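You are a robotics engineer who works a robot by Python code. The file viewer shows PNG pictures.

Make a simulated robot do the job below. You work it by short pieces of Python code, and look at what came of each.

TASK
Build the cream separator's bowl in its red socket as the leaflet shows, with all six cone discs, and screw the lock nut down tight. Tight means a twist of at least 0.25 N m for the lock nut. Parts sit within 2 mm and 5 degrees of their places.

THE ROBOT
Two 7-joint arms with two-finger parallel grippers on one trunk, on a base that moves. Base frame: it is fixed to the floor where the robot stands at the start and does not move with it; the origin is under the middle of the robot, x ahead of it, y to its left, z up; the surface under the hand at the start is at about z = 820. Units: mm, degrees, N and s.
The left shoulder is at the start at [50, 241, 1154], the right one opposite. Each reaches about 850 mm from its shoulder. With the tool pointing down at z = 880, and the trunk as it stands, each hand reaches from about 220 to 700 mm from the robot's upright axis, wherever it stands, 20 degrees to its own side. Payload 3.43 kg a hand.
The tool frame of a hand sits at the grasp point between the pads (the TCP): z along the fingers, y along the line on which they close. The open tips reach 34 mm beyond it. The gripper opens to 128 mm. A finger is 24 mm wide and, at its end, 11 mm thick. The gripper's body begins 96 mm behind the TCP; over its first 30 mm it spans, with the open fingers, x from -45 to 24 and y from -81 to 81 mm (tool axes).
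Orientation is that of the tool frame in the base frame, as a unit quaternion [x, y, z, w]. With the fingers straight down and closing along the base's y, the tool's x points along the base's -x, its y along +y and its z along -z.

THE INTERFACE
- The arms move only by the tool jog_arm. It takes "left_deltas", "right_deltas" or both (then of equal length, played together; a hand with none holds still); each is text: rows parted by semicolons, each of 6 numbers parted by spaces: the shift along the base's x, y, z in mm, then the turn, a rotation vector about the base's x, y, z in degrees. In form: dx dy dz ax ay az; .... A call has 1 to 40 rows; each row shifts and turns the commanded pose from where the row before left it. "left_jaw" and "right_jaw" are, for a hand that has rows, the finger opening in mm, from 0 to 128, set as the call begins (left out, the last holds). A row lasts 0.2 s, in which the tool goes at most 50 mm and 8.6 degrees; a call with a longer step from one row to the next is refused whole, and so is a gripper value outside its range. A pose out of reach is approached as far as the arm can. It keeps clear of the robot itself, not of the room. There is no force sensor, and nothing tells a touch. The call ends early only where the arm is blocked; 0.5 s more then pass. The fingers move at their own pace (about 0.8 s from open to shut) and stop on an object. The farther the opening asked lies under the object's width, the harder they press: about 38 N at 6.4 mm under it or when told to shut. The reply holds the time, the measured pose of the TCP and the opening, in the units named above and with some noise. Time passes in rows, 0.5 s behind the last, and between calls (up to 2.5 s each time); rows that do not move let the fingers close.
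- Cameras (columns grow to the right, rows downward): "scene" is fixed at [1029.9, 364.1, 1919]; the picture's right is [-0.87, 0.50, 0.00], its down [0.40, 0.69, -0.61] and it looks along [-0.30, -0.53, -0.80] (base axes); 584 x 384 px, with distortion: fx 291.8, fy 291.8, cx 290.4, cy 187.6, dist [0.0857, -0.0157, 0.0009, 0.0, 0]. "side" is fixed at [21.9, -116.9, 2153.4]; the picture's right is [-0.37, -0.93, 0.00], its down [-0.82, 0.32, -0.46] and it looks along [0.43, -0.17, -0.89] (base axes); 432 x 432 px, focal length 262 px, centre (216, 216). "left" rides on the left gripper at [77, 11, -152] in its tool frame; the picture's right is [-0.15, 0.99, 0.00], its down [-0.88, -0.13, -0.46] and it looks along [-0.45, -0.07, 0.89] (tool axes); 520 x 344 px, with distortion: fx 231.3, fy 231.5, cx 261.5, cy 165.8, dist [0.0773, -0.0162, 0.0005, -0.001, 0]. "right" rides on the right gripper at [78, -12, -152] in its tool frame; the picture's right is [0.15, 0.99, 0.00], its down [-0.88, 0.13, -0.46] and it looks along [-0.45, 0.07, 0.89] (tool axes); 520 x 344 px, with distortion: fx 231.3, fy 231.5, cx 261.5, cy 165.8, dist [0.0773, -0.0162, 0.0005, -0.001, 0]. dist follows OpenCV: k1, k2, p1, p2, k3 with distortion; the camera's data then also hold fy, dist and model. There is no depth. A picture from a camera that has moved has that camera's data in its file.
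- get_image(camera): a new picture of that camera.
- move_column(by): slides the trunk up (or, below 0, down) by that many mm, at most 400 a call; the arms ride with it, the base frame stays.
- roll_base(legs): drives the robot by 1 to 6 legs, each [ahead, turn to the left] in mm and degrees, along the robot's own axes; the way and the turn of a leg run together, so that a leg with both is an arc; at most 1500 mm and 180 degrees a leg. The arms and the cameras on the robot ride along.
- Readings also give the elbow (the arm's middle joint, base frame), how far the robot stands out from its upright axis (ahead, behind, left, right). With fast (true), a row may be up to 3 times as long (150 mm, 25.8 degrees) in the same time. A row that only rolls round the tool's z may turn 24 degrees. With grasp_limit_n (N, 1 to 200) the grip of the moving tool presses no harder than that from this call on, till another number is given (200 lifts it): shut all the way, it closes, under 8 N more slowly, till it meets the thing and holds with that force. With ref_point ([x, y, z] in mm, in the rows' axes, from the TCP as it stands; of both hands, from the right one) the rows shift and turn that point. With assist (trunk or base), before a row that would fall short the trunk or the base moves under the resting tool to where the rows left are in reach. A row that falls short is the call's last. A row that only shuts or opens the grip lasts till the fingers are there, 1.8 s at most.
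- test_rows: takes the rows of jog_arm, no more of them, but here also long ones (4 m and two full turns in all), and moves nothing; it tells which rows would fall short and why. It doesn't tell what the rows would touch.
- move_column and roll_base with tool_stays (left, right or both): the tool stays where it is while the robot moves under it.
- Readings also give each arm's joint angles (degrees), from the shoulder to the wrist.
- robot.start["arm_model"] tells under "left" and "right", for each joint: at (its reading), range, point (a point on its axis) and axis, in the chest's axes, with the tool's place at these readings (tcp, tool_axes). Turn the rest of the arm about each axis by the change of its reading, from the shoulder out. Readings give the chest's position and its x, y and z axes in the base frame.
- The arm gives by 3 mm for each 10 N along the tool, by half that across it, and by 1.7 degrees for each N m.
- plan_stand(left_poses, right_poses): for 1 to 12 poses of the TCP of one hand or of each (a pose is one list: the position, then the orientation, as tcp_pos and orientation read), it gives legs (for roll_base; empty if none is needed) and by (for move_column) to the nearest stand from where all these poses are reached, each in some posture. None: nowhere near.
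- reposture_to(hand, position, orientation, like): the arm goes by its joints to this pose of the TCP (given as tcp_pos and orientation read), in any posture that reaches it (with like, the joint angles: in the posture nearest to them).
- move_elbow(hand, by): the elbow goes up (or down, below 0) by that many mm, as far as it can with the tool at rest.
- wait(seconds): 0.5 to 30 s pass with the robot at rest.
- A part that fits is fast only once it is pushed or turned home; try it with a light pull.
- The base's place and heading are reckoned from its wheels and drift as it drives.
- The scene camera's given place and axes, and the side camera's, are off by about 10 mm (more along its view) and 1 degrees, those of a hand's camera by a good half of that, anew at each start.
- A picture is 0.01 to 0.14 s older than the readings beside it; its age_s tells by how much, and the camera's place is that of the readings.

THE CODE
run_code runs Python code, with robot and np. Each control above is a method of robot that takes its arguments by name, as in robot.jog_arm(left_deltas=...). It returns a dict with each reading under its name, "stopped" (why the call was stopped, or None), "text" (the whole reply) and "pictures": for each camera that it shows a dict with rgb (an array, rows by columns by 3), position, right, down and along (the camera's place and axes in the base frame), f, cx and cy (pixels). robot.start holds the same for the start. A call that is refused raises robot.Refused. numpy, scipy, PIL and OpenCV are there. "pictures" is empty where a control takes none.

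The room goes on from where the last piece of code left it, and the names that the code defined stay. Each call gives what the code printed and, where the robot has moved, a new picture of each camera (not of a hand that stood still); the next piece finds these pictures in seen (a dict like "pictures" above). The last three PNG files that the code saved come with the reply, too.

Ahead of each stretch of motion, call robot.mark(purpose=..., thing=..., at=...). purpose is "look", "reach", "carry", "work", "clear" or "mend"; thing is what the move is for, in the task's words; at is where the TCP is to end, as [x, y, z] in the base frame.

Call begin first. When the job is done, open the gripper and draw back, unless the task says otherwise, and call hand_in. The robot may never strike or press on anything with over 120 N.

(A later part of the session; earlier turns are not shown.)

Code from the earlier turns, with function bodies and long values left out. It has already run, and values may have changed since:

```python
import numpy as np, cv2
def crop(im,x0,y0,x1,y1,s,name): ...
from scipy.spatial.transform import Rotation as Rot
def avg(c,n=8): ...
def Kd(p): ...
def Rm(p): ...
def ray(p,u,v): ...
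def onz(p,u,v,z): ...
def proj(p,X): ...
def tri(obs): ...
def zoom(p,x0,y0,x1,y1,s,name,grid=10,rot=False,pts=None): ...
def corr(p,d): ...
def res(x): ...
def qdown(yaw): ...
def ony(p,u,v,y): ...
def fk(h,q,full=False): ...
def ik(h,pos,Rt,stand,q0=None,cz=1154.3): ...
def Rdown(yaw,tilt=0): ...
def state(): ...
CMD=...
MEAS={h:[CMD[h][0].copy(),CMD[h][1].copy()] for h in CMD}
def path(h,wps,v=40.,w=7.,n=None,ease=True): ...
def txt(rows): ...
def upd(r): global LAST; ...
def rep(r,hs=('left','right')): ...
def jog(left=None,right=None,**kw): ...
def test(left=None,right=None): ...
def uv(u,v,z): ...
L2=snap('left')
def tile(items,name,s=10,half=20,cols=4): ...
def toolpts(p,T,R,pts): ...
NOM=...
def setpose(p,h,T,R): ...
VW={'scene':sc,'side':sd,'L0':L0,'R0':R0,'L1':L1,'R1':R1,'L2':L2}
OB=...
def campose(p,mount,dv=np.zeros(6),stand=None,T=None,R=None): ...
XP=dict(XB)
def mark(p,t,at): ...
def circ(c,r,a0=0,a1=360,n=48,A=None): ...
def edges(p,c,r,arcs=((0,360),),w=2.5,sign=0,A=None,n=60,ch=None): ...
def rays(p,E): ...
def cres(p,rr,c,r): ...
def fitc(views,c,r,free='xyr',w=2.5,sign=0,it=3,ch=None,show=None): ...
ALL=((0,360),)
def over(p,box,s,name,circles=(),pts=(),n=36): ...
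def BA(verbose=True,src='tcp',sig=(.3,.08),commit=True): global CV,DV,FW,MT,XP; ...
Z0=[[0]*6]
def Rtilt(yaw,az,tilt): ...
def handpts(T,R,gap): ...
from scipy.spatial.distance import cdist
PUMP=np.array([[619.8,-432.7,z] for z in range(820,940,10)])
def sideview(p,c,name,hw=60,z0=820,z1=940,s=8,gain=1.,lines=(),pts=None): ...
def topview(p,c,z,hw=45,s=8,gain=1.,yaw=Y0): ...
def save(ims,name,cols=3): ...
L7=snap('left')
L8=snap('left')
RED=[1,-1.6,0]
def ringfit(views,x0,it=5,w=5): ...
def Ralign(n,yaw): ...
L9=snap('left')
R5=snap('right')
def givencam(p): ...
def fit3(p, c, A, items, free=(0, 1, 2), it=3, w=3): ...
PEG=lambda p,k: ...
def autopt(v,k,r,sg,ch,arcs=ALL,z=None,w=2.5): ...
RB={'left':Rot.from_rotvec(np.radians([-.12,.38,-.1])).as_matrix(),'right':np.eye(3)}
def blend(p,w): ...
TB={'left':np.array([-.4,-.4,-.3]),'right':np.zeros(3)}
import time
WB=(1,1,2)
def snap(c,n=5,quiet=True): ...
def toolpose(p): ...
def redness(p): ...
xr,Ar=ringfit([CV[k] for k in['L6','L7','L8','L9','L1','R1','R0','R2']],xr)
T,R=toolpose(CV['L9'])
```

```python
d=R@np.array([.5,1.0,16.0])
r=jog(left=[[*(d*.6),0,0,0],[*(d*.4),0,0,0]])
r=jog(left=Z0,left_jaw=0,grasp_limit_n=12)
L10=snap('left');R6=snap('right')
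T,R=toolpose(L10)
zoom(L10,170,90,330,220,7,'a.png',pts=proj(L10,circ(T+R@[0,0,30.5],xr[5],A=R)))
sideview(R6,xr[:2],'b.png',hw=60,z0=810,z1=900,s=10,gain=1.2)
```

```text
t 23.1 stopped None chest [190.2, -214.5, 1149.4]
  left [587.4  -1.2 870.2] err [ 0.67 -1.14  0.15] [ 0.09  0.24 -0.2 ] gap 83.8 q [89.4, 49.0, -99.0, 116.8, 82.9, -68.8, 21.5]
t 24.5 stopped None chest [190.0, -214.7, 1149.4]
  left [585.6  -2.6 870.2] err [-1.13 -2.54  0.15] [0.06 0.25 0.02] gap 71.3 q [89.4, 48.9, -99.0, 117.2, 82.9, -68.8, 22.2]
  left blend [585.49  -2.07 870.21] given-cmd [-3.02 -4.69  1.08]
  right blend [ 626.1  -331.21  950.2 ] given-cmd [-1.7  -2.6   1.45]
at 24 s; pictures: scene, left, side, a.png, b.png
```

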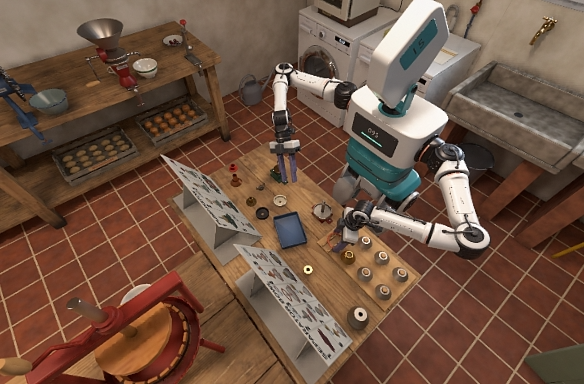

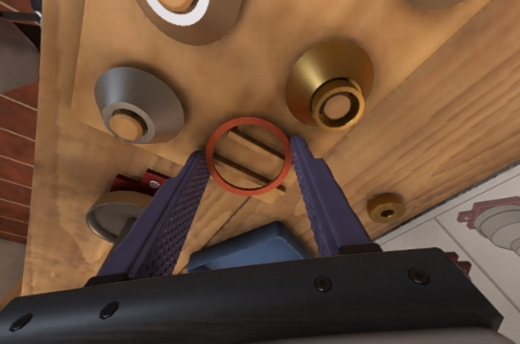

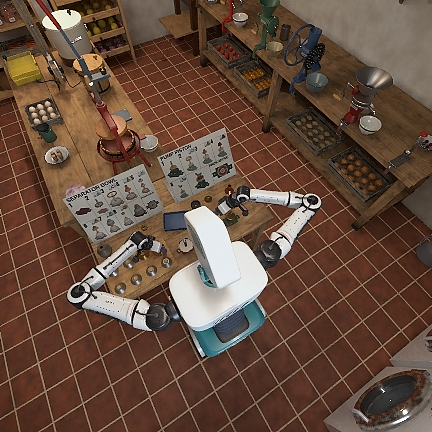

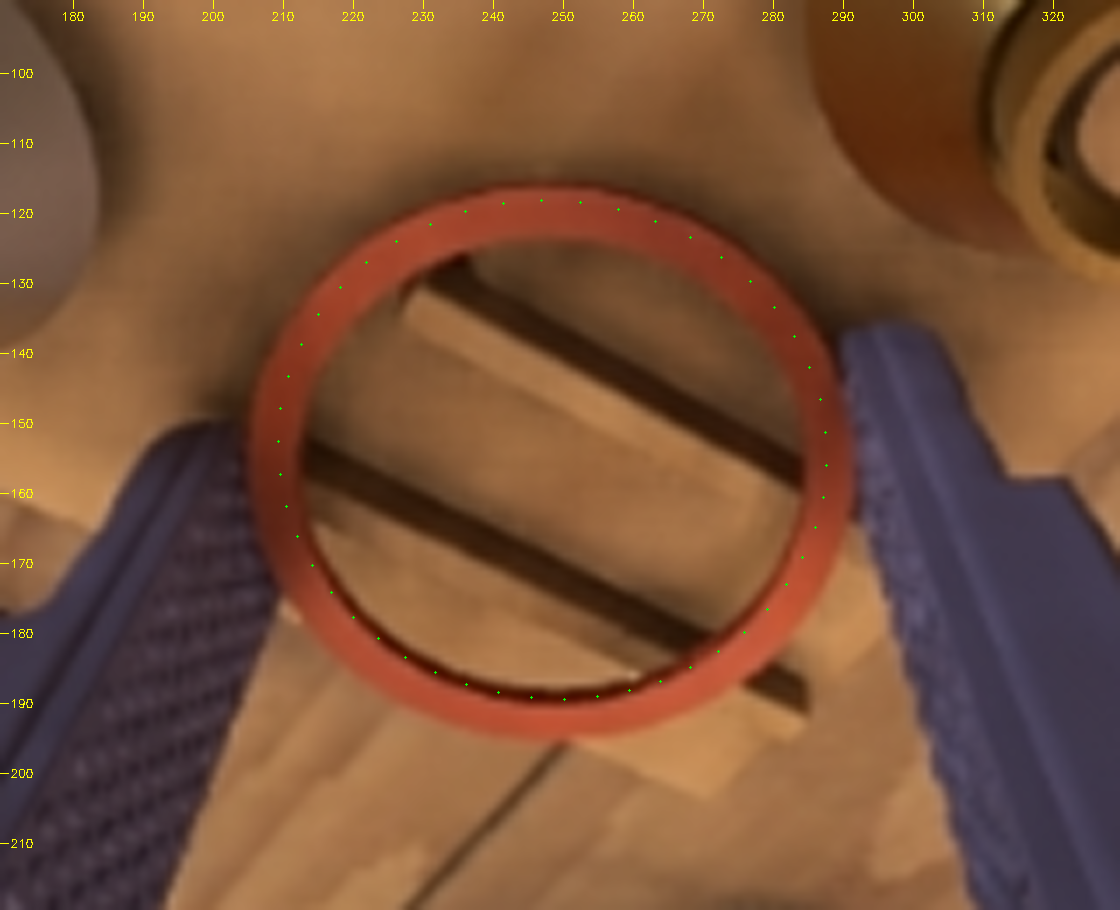

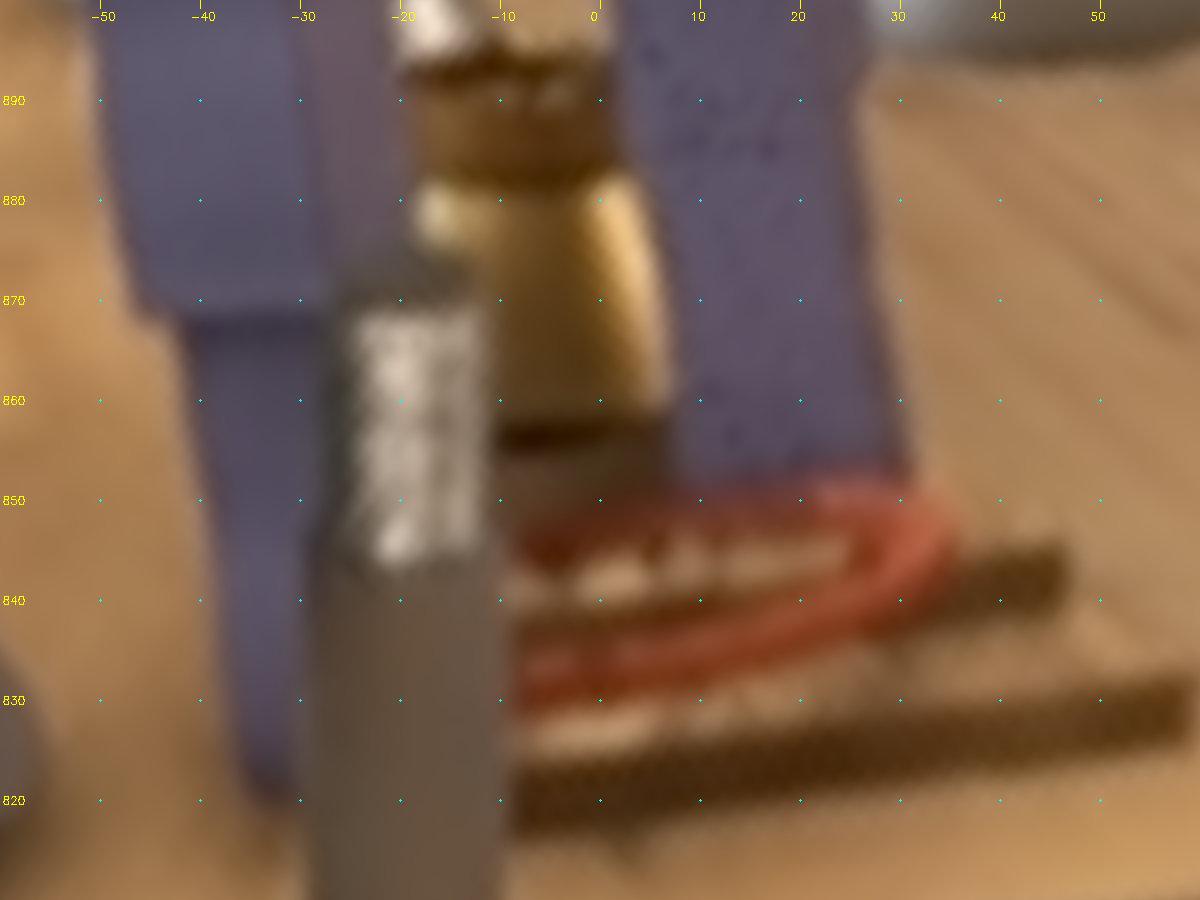

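```python
AX=np.array([559.3,-151.6,0.])
def at(z,d=(0,0)): return np.array([AX[0]+d[0],AX[1]+d[1],z])
RBi=RB['left'].T
def RL(yaw): return RBi@Rdown(yaw)
mark('carry','rubber ring',at(888))
p0=CMD['left'][0]
r=jog(left=path('left',[(p0+[-4,4,30],None),([575,-55,965],RL(-34)),(at(972),RL(-30)),(at(905),RL(-30))],v=33))
L11=snap('left');R7=snap('right')
T,R=toolpose(L11)
zoom(L11,170,80,330,220,7,'a.png',pts=proj(L11,np.vstack([circ(T+R@[0,0,30.5],xr[5],A=R),circ(at(852),38)])))
sideview(R7,AX,'b.png',hw=60,z0=800,z1=935,s=8,gain=1.2)
```

```text
t 26.9 stopped None chest [190.4, -214.8, 1153.2]
  left [ 560.4 -152.1  905.3] err [ 1.1 -0.5  0.3] [-0.18  0.16 -0.37] gap 71.5 q [96.1, 14.6, -98.5, 105.4, 93.6, -81.6, 50.8]
  left blend [ 559.29 -152.86  905.18] given-cmd [-0.35 -3.75  1.  ]
  right blend [ 626.15 -331.12  950.22] given-cmd [-1.59 -2.42  1.52]
at 27 s; pictures: scene, left, side, a.png, b.png
```

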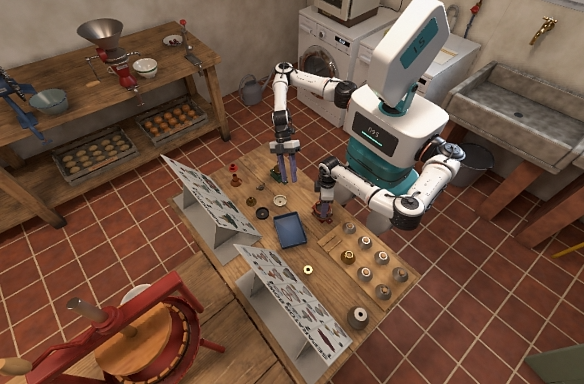

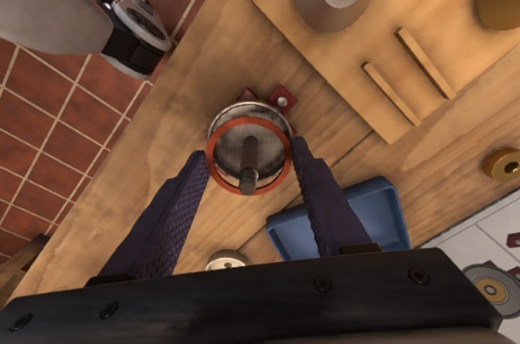

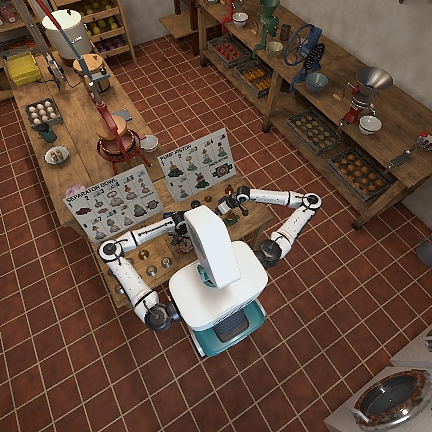

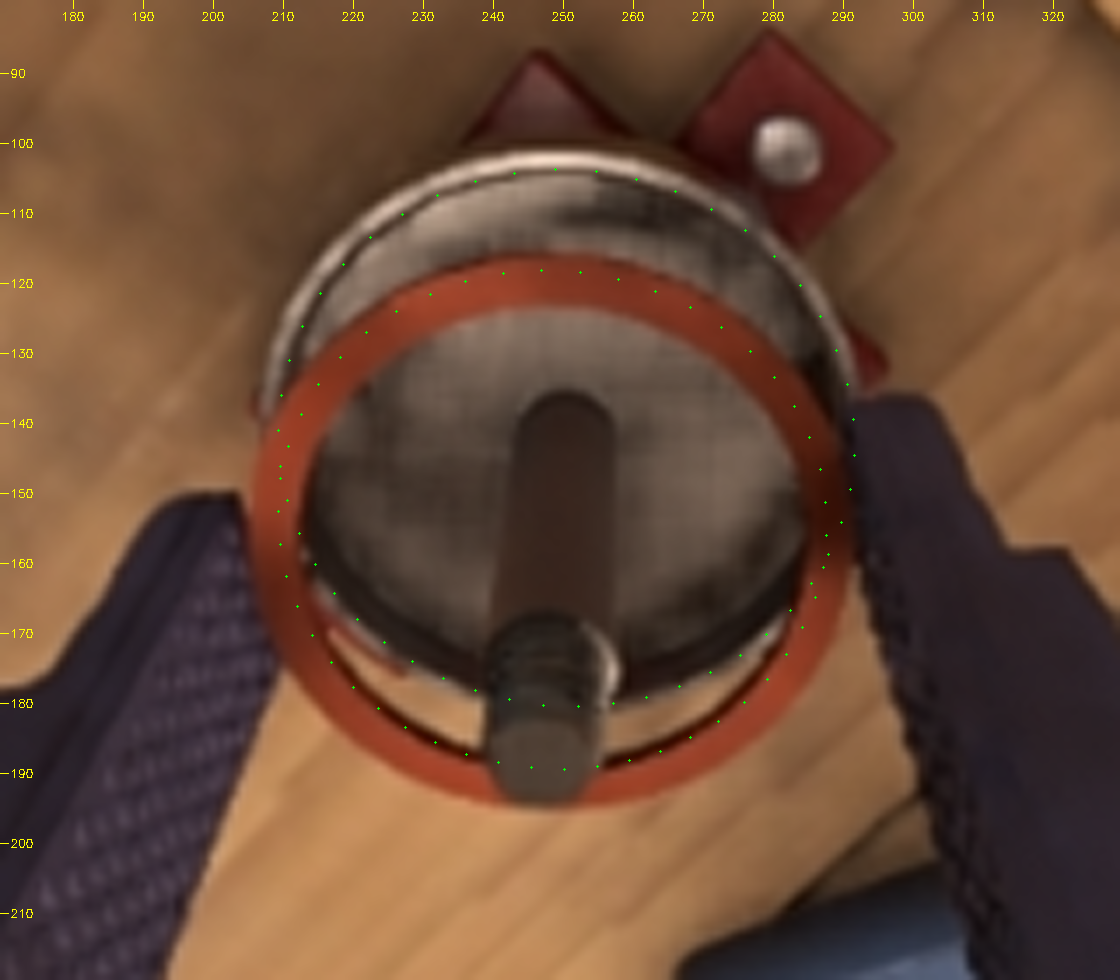

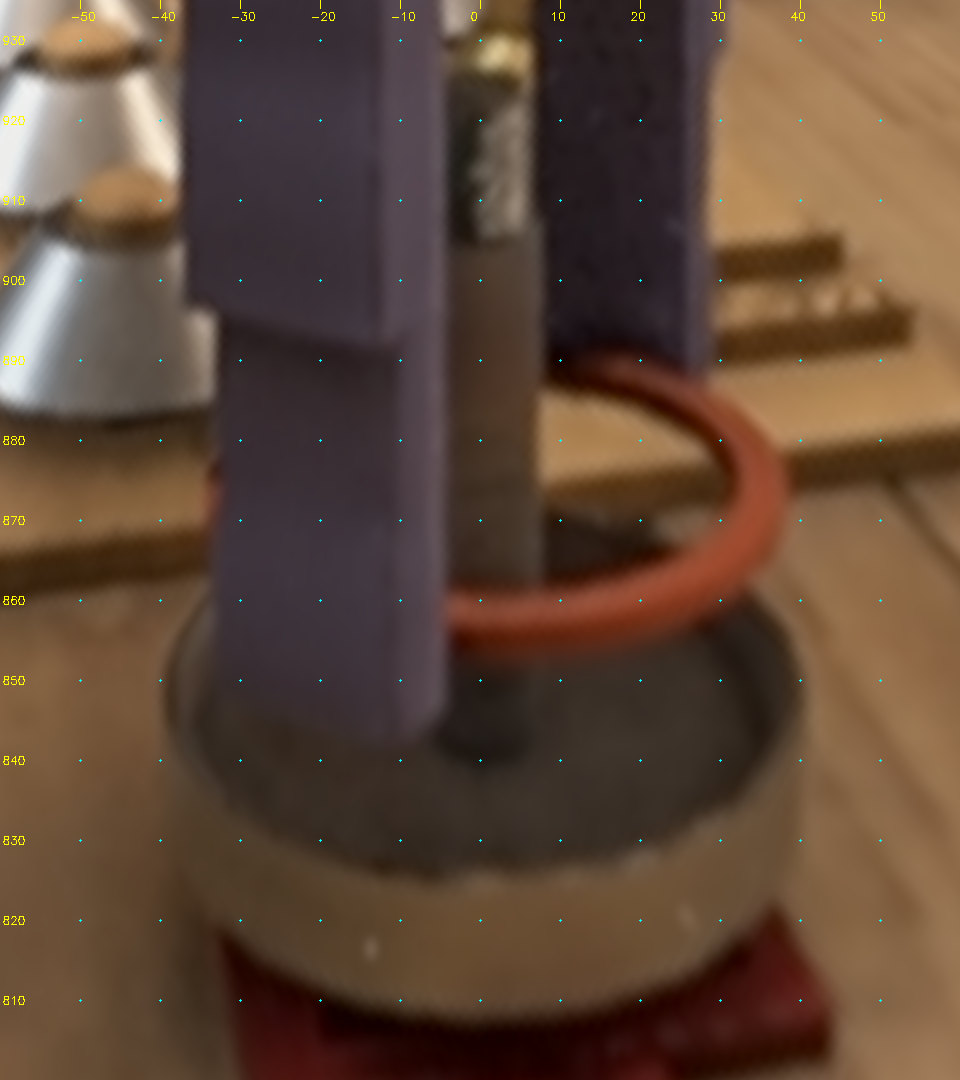

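```python
I3=np.eye(3)
print('ring');cr,_=fit3(L11,T+R@[0,0,28.5],I3,[(36,0,((10,45),(80,210),(270,300)),-1,RED),(30.2,0,((90,210),),1,RED)],free=(0,1),w=3)
print('rim');cb,_=fit3(L11,at(852),I3,[(38,0,((85,215),),1,None)],free=(0,1),w=2.5)
print('ring-rim',cr-cb,'ring in tool',R.T@(cr-T))
print('right cam rim');x=fitc([(R5,((-10,10),(170,190),(240,300)))],at(851.5),40.3,'xyz',w=2)
over(L11,(190,80,310,210),8,'a.png',[[*cr,36],[*cr,30.2],[*cb,38]],pts=[at(923)])
```

```text
ring
  fit3 [ 560.01 -153.1   876.68] d [ 0.67 -0.21  0.    0.    0.  ] n [30, 20] mad 0.17
rim
  fit3 [ 558.74 -151.77  852.  ] d [-0.56 -0.17  0.    0.    0.  ] n [21] mad 0.09
ring-rim [ 1.27 -1.32 24.68] ring in tool [-0.69  0.15 28.5 ]
right cam rim
  fit [ 559.83 -145.06  849.59   40.3 ] n 18 mad 0.14
at 27 s; pictures: a.png
```

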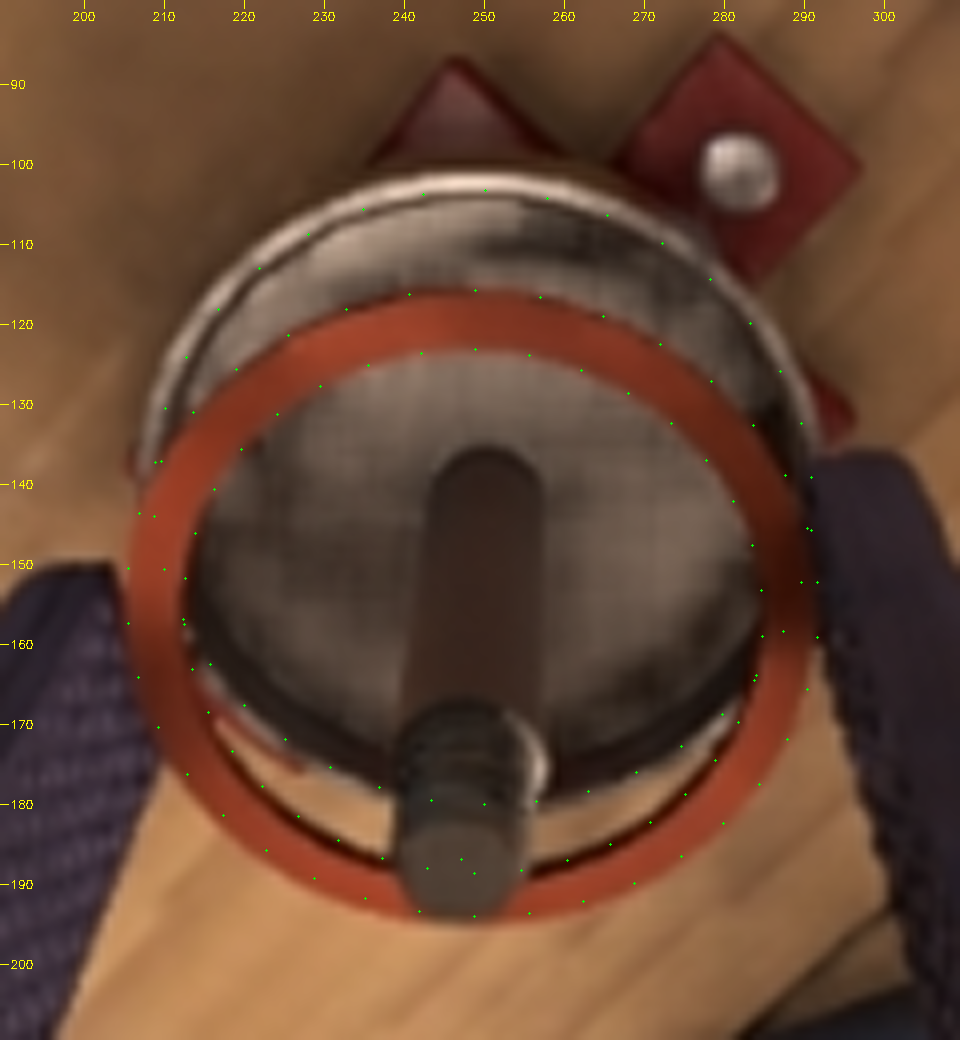

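```python
r=jog(left=[[-1.0,.7,-8,0,0,0],[-.4,.3,-7,0,0,0],[0,0,-3.2,0,0,0]])
L12=snap('left');R8=snap('right')
T,R=toolpose(L12)
print('ring');cr,_=fit3(L12,T+R@[-.7,0,28.5],I3,[(36,0,((10,45),(80,210),(270,300)),-1,RED),(30.2,0,((90,210),),1,RED)],free=(0,1),w=3)
sideview(R8,AX,'b.png',hw=60,z0=800,z1=935,s=8,gain=1.2)
over(L12,(190,80,310,210),8,'a.png',[[*at(852),40]],pts=[at(923)])
```

```text
t 28.0 stopped None chest [190.4, -214.8, 1153.2]
  left [ 558.6 -151.5  887.3] err [ 0.7 -0.9  0.5] [-0.21  0.05 -0.37] gap 71.5 q [94.2, 14.7, -100.0, 105.6, 91.3, -80.2, 51.1]
  left blend [ 557.7  -151.95  886.83] given-cmd [-0.7  -3.68  0.21]
  right blend [ 626.15 -331.14  950.21] given-cmd [-1.61 -2.43  1.5 ]
ring
  fit3 [ 558.48 -152.24  858.33] d [0.12 0.11 0.   0.   0.  ] n [24, 20] mad 0.25
at 28 s; pictures: scene, left, side, b.png, a.png
```

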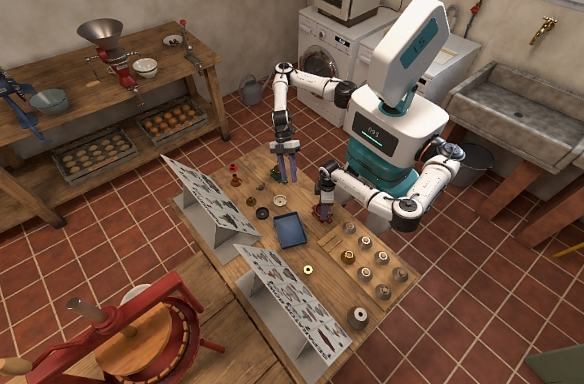

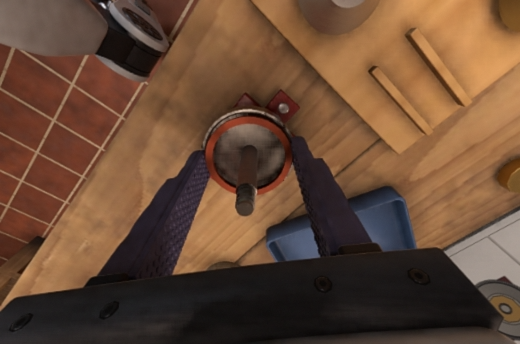

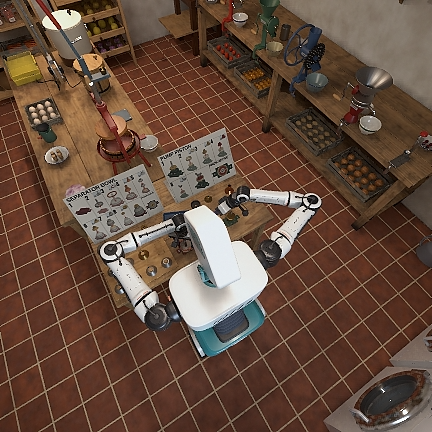

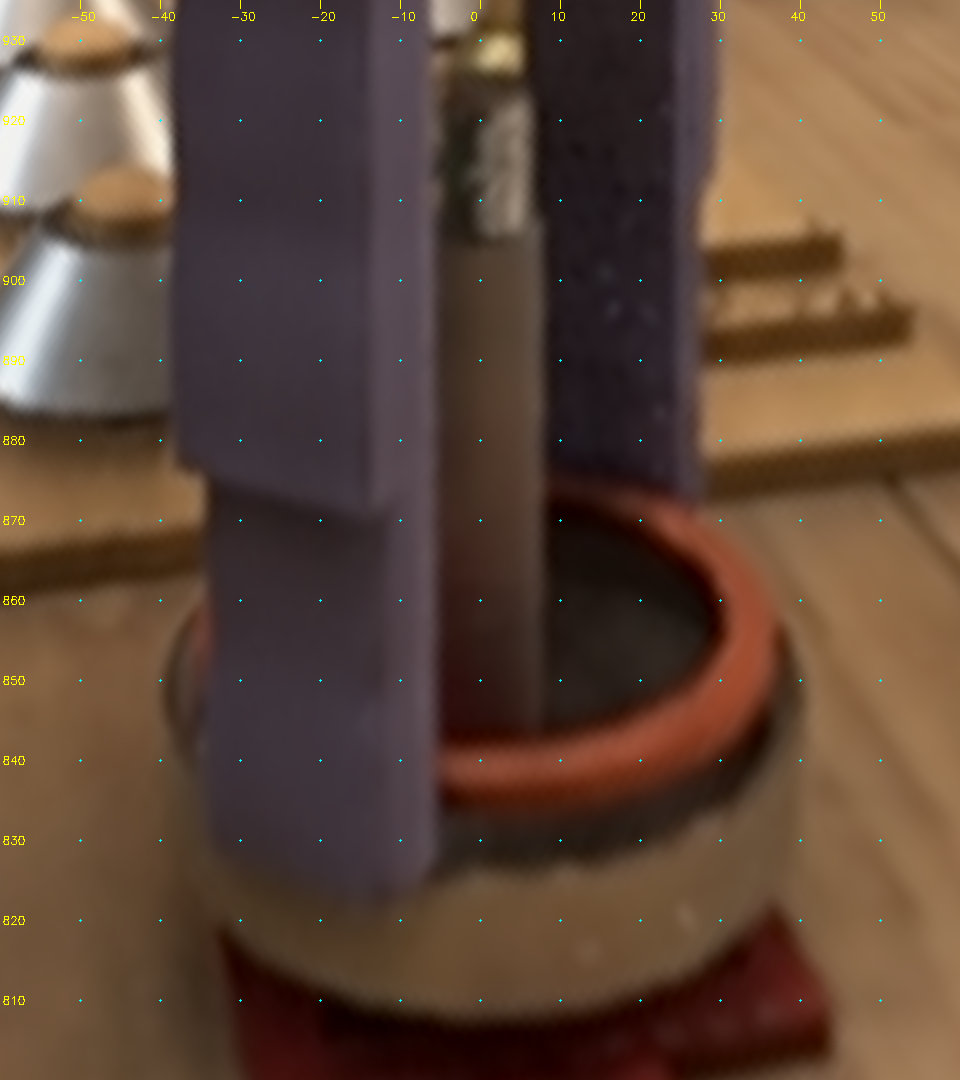

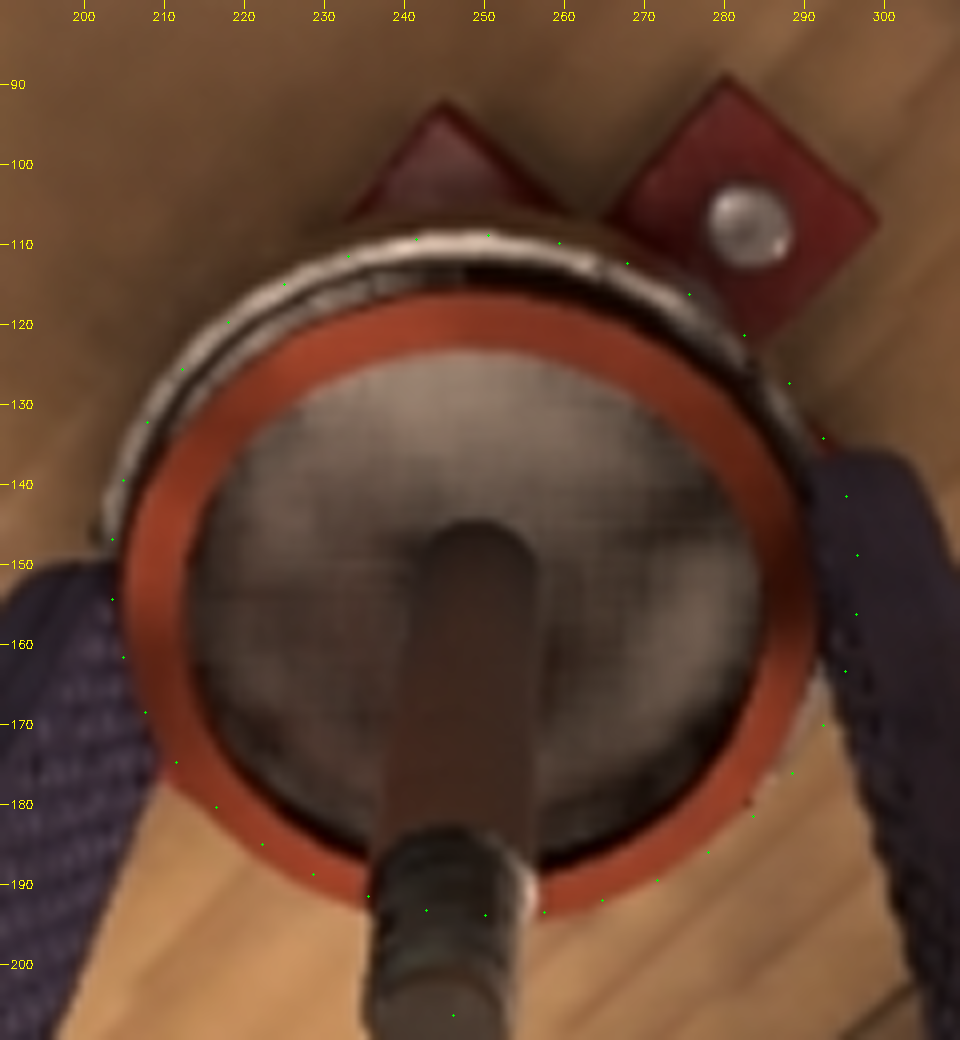

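```python
mark('clear','rubber ring',at(965))
r=jog(left=Z0,left_jaw=80)
L13=snap('left');R9=snap('right')
sideview(R9,AX,'b.png',hw=60,z0=800,z1=935,s=8,gain=1.3)
over(L13,(190,80,310,210),8,'a.png',[[*at(848),33]],pts=[at(923)])
```

```text
t 28.7 stopped None chest [190.4, -214.7, 1153.2]
  left [ 558.6 -151.6  887.2] err [ 0.7 -1.   0.4] [-0.18  0.16  0.24] gap 80.0 q [94.2, 14.7, -100.0, 105.6, 91.3, -80.2, 51.6]
  left blend [ 557.73 -151.92  886.78] given-cmd [-0.57 -3.49  0.12]
  right blend [ 626.14 -331.12  950.21] given-cmd [-1.61 -2.42  1.5 ]
at 29 s; pictures: scene, left, side, b.png, a.png
```

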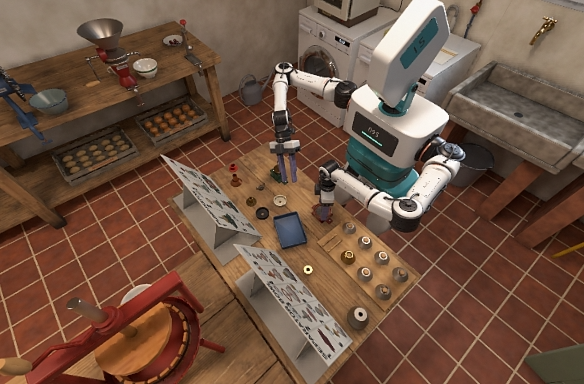

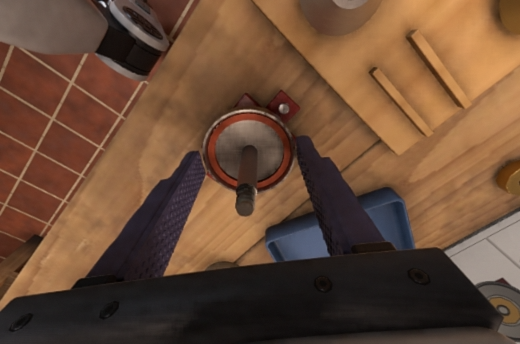

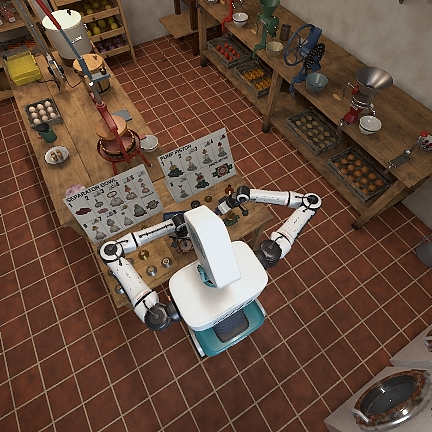

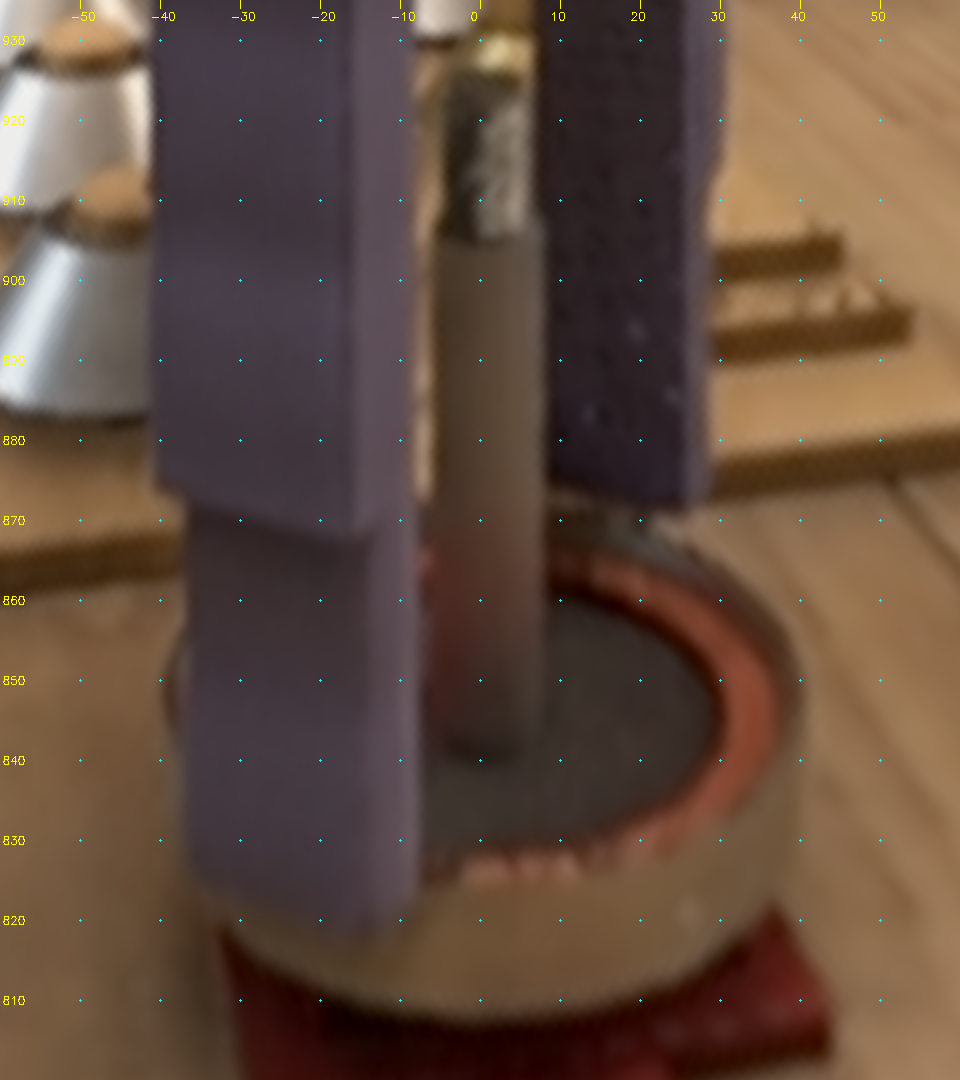

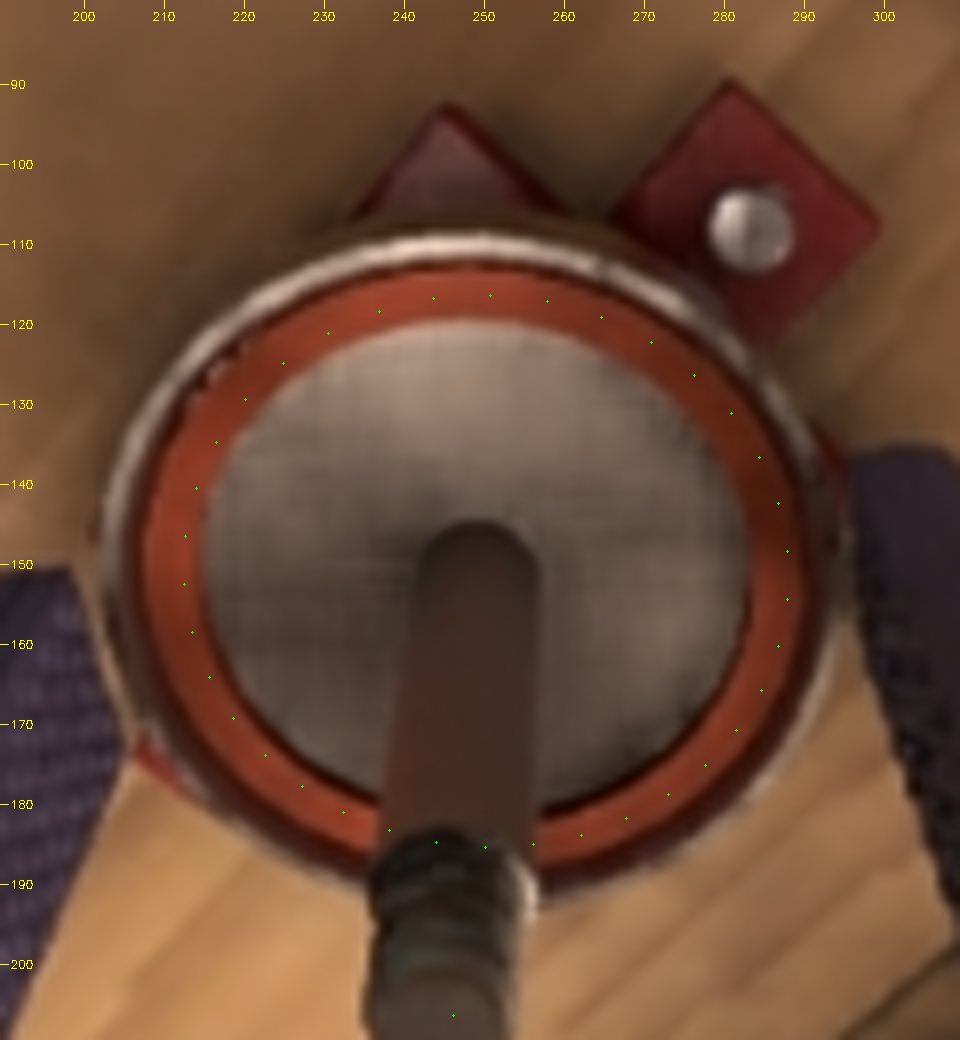

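```python
DI=XP['dist'].copy()
rl=path('left',[(at(966),RL(-26)),([520,0,962],RL(-10)),([*XP['d3'][:2],912],RL(0))],v=38)
rr=path('right',[([715,-385,985],Rtilt(8,63,17)),([DI[0],DI[1],925],Rdown(-10))],v=34,w=6)
def clear(h,rows,obst,gap):
    T,R=CMD[h][0].copy(),CMD[h][1].copy();m=[]
    for x in rows:
        for k in range(2):
            T=T+x[:3]/2;R=Rot.from_rotvec(np.radians(x[3:])/2).as_matrix()@R;m.append(cdist(handpts(T,R,gap),obst).min())
    return np.round(min(m))
print(len(rl),len(rr),clear('right',rr,PUMP,44))
n=max(len(rl),len(rr));pad=lambda a,n:np.vstack([a,np.zeros((n-len(a),6))])
txt_=robot.test_rows(left_deltas=txt(pad(rl,n)),right_deltas=txt(pad(rr,n)))['text'];print(txt_)
if 'every row' in txt_ and clear('right',rr,PUMP,44)>40:
    mark('reach','distributor',[DI[0],DI[1],886])
    r=jog(left=rl,right=rr,left_jaw=72,right_jaw=44)
    L14=snap('left');R10=snap('right')
    zoom(R10,190,70,350,210,7,'a.png',pts=proj(R10,[DI]))
    zoom(L14,170,60,340,210,7,'b.png',pts=proj(L14,[XP['d3']]))
```

```text
12 11 55.0
every row is in reach
t 31.9 stopped None chest [190.6, -215.5, 1152.0]
  left [477.6 137.  911.6] err [ 1.42 -0.69 -0.4 ] [-0.01  0.38  0.01] gap 72.8 q [99.8, 74.8, -101.9, 129.8, 90.3, -86.5, 45.6]
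  right [ 814.4 -509.6  925.9] err [ 1.79 -3.38  0.9 ] [ 0.34 -0.03  0.02] gap 44.1 q [92.2, 47.4, -92.3, 63.8, -88.2, 89.9, -144.5]
  left blend [476.57 137.22 911.52] given-cmd [ 0.92 -0.37 -0.94]
  right blend [ 813.47 -508.09  925.51] given-cmd [ 1.64 -4.1   1.13]
at 32 s; pictures: scene, right, left, side, a.png, b.png
```

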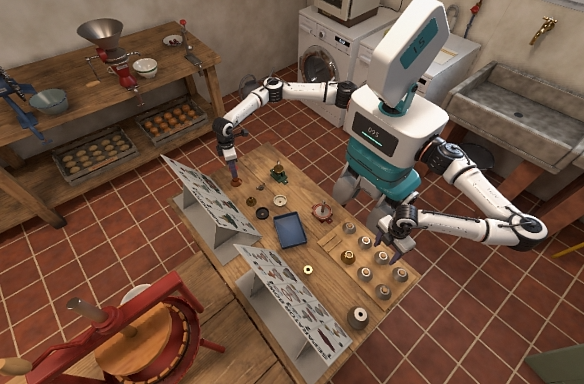

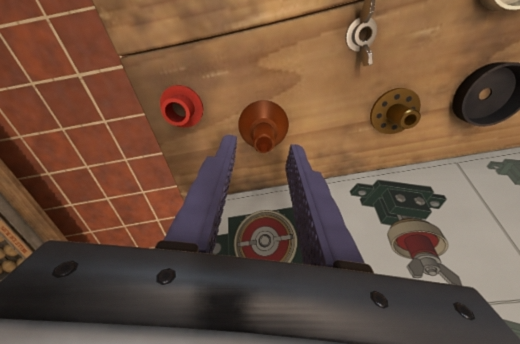

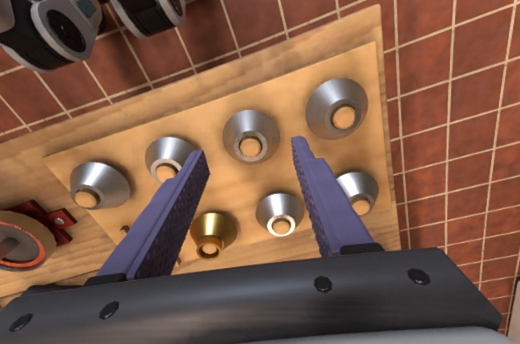

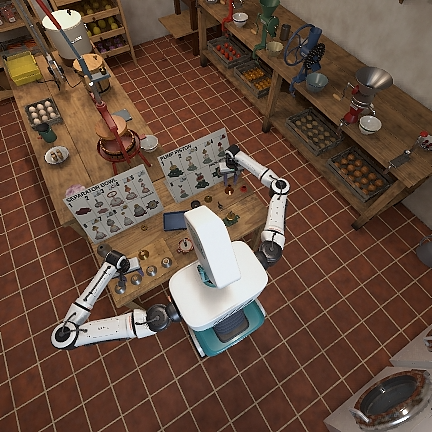

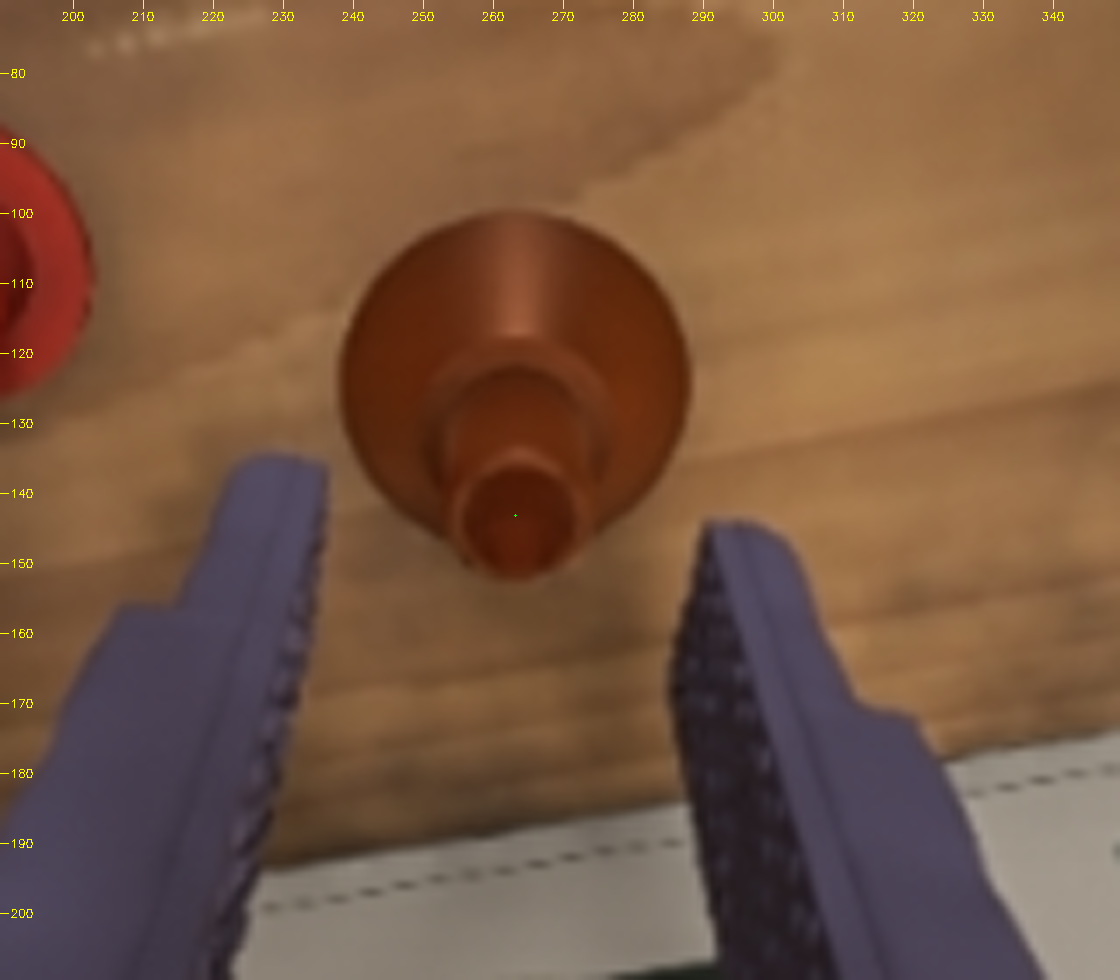

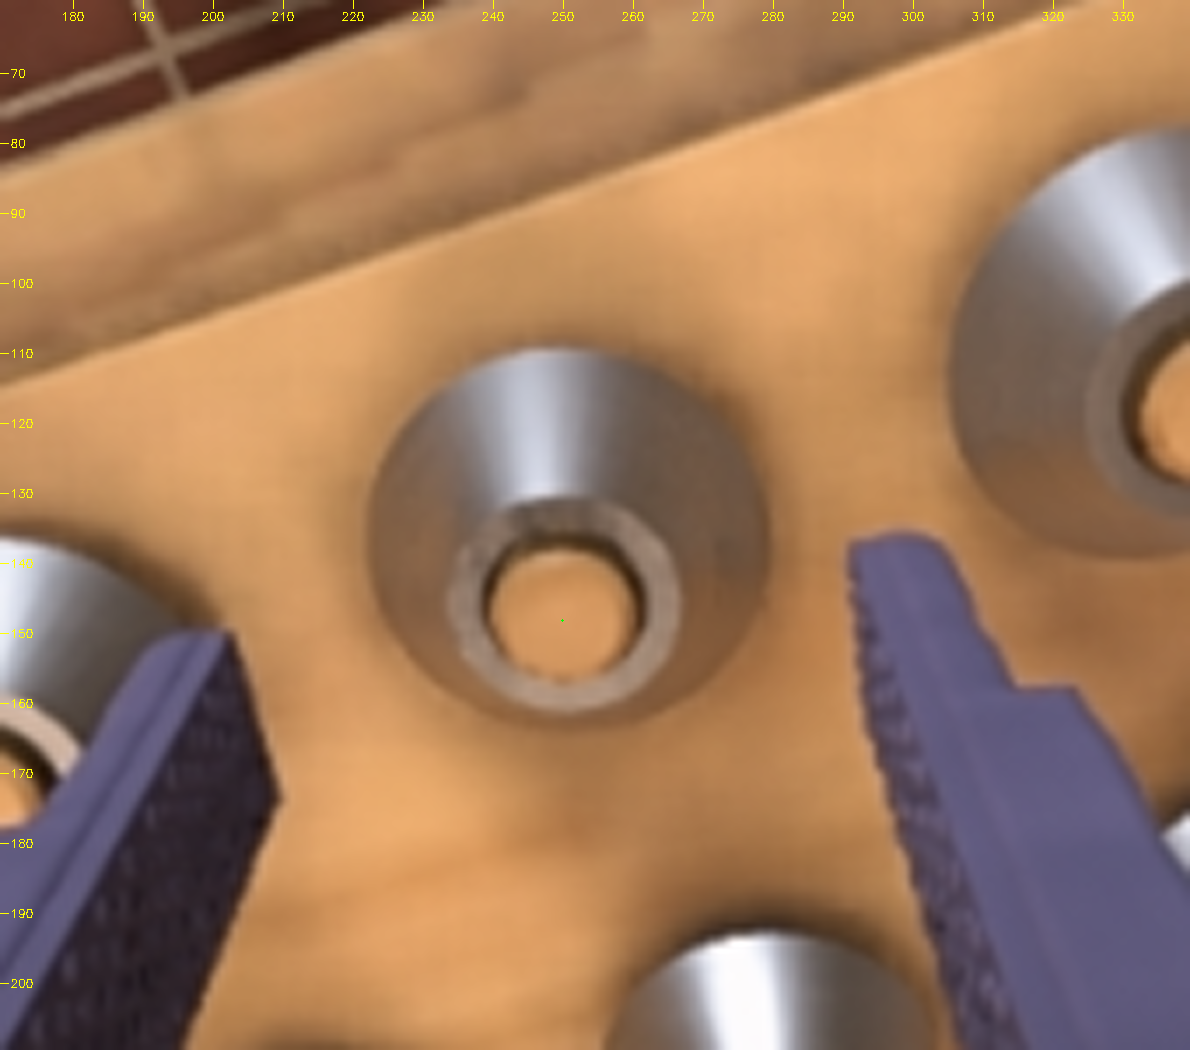

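```python
r1=CV['R1'];l6=CV['L6']
print('cone bottom');cbot=fitc([(R10,((60,280),)),(r1,((100,260),)),(l6,((40,200),))],[DI[0],DI[1],821],28,'xyzr',sign=1,w=3)
cbot=fitc([(R10,((60,280),))],[DI[0],DI[1],820.5],28,'xyr',sign=1,w=3)
print('bore');cbo=fitc([(R10,ALL),(r1,ALL),(l6,ALL)],DI,7.5,'xyzr',sign=1,w=2)
cbo2=fitc([(R10,ALL)],[*cbot[:2],874],7.5,'zr',sign=1,w=2)
print('tube top');cto=fitc([(R10,((-70,50),))],cbo2[:3],9.6,'r',sign=1,w=1.5)
print('cone top');cct=fitc([(R10,((110,230),))],[*cbot[:2],842],13.5,'zr',w=2)
T,R=toolpose(R10);print('in tool',R.T@(cbot[:3]-T),R.T@(cbo2[:3]-T))
over(R10,(225,90,305,165),13,'a.png',[cbot,cbo2,cto,cct])
sideview(r1,cbot,'b.png',hw=45,z0=790,z1=895,s=9,gain=1.3)
```

```text
cone bottom
  fit [ 812.43 -505.87  822.76   28.16] n 80 mad 0.21
  fit [ 812.91 -505.93  820.5    28.32] n 36 mad 0.11
bore
  fit [ 812.09 -504.56  877.51    8.22] n 164 mad 0.29
  fit [ 812.91 -505.93  876.31    7.77] n 56 mad 0.33
tube top
  fit [ 812.91 -505.93  876.31    8.07] n 20 mad 0.4
cone top
  fit [ 812.91 -505.93  842.8    15.45] n 16 mad 0.1
in tool [  0.9    1.78 105.01] [ 0.92  1.92 49.2 ]
at 32 s; pictures: a.png, b.png
```

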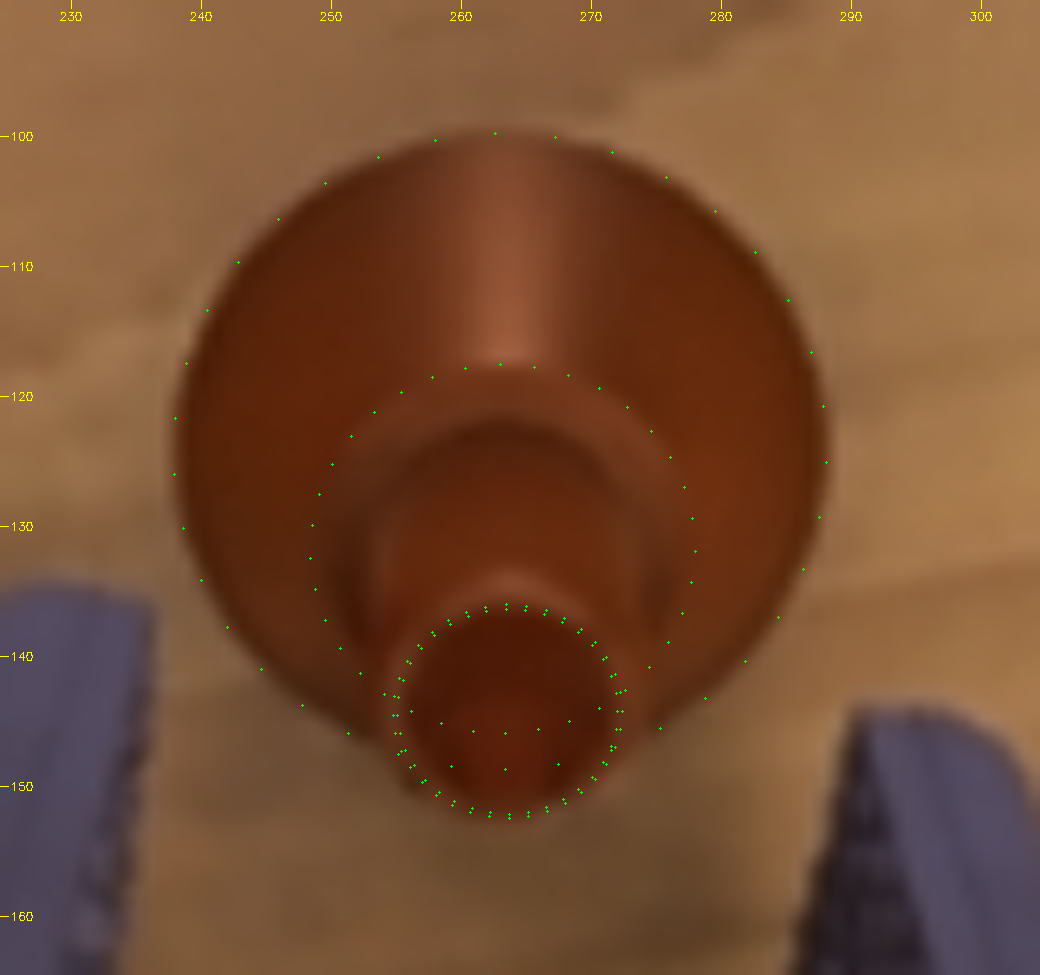

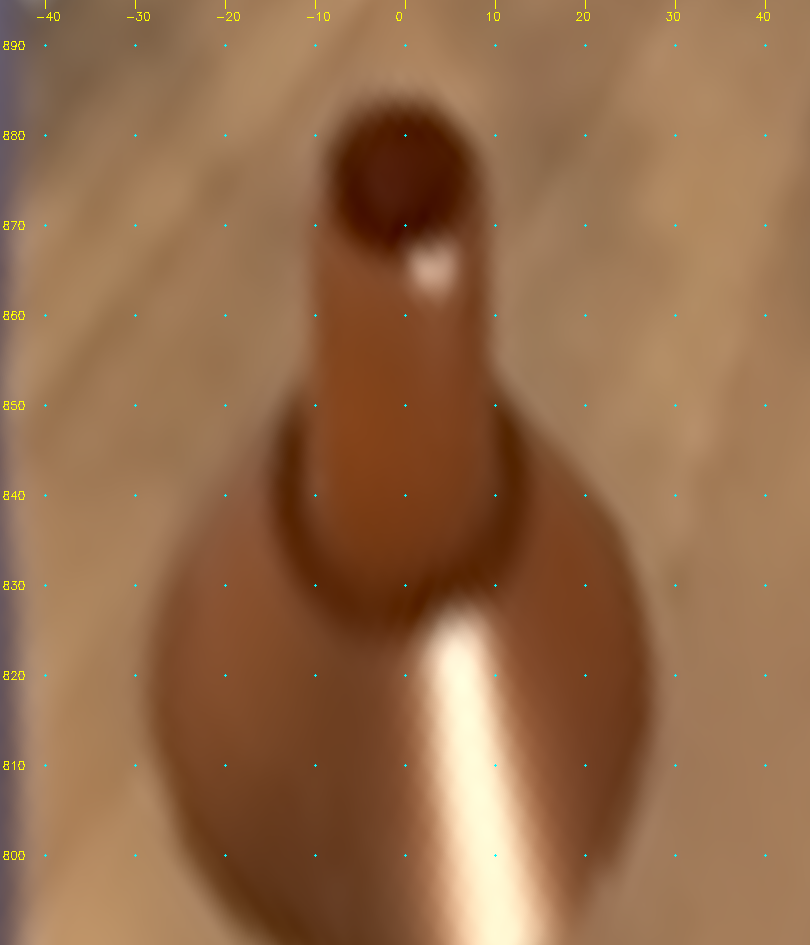

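```python
d=R@np.array([.9,1.8,0]);print(d)
r=jog(right=[[d[0]*.7,d[1]*.7,-16,-.15,0,0],[d[0]*.3,d[1]*.3,-18,-.1,0,0],[0,0,-8,0,0,0]],right_jaw=32)
r=jog(right=Z0,right_jaw=0,grasp_limit_n=25)
R11=snap('right');T,R=toolpose(R11)
cb,_=fit3(R11,[*cbot[:2],820.5],I3,[(28.3,0,((120,220),),1,None)],free=(0,1));print(R.T@(cb-T))
ct,_=fit3(R11,[*cbot[:2],876.3],I3,[(7.8,0,ALL,1,None)],free=(0,1),w=2);print(R.T@(ct-T))
over(R11,(215,90,315,200),9,'a.png',[[*cb,28.3],[*ct,7.8]])
```

```text
[-0.57  1.93  0.  ]
t 32.8 stopped None chest [190.7, -215.5, 1152.0]
  right [ 812.1 -506.7  884.2] err [ 0.06 -2.41  1.2 ] [0.04 0.25 0.02] gap 31.9 q [88.0, 47.0, -93.1, 64.0, -89.3, 85.6, -143.9]
t 33.8 stopped None chest [190.6, -215.5, 1152.0]
  right [ 811.8 -505.3  883.4] err [-0.24 -1.01  0.4 ] [-0.24 -0.3   0.02] gap 19.8 q [88.0, 47.1, -93.2, 64.6, -89.8, 85.3, -143.3]
  right blend [ 812.31 -505.03  883.21] given-cmd [ 1.35 -1.92  0.43]
  fit3 [ 813.61 -505.36  820.5 ] d [0.7  0.57 0.   0.   0.  ] n [15] mad 0.08
[-1.15  0.26 62.71]
  fit3 [ 812.85 -504.71  876.3 ] d [-0.06  1.22  0.    0.    0.  ] n [47] mad 0.26
[-0.45  0.45  6.91]
at 34 s; pictures: scene, right, side, a.png
```

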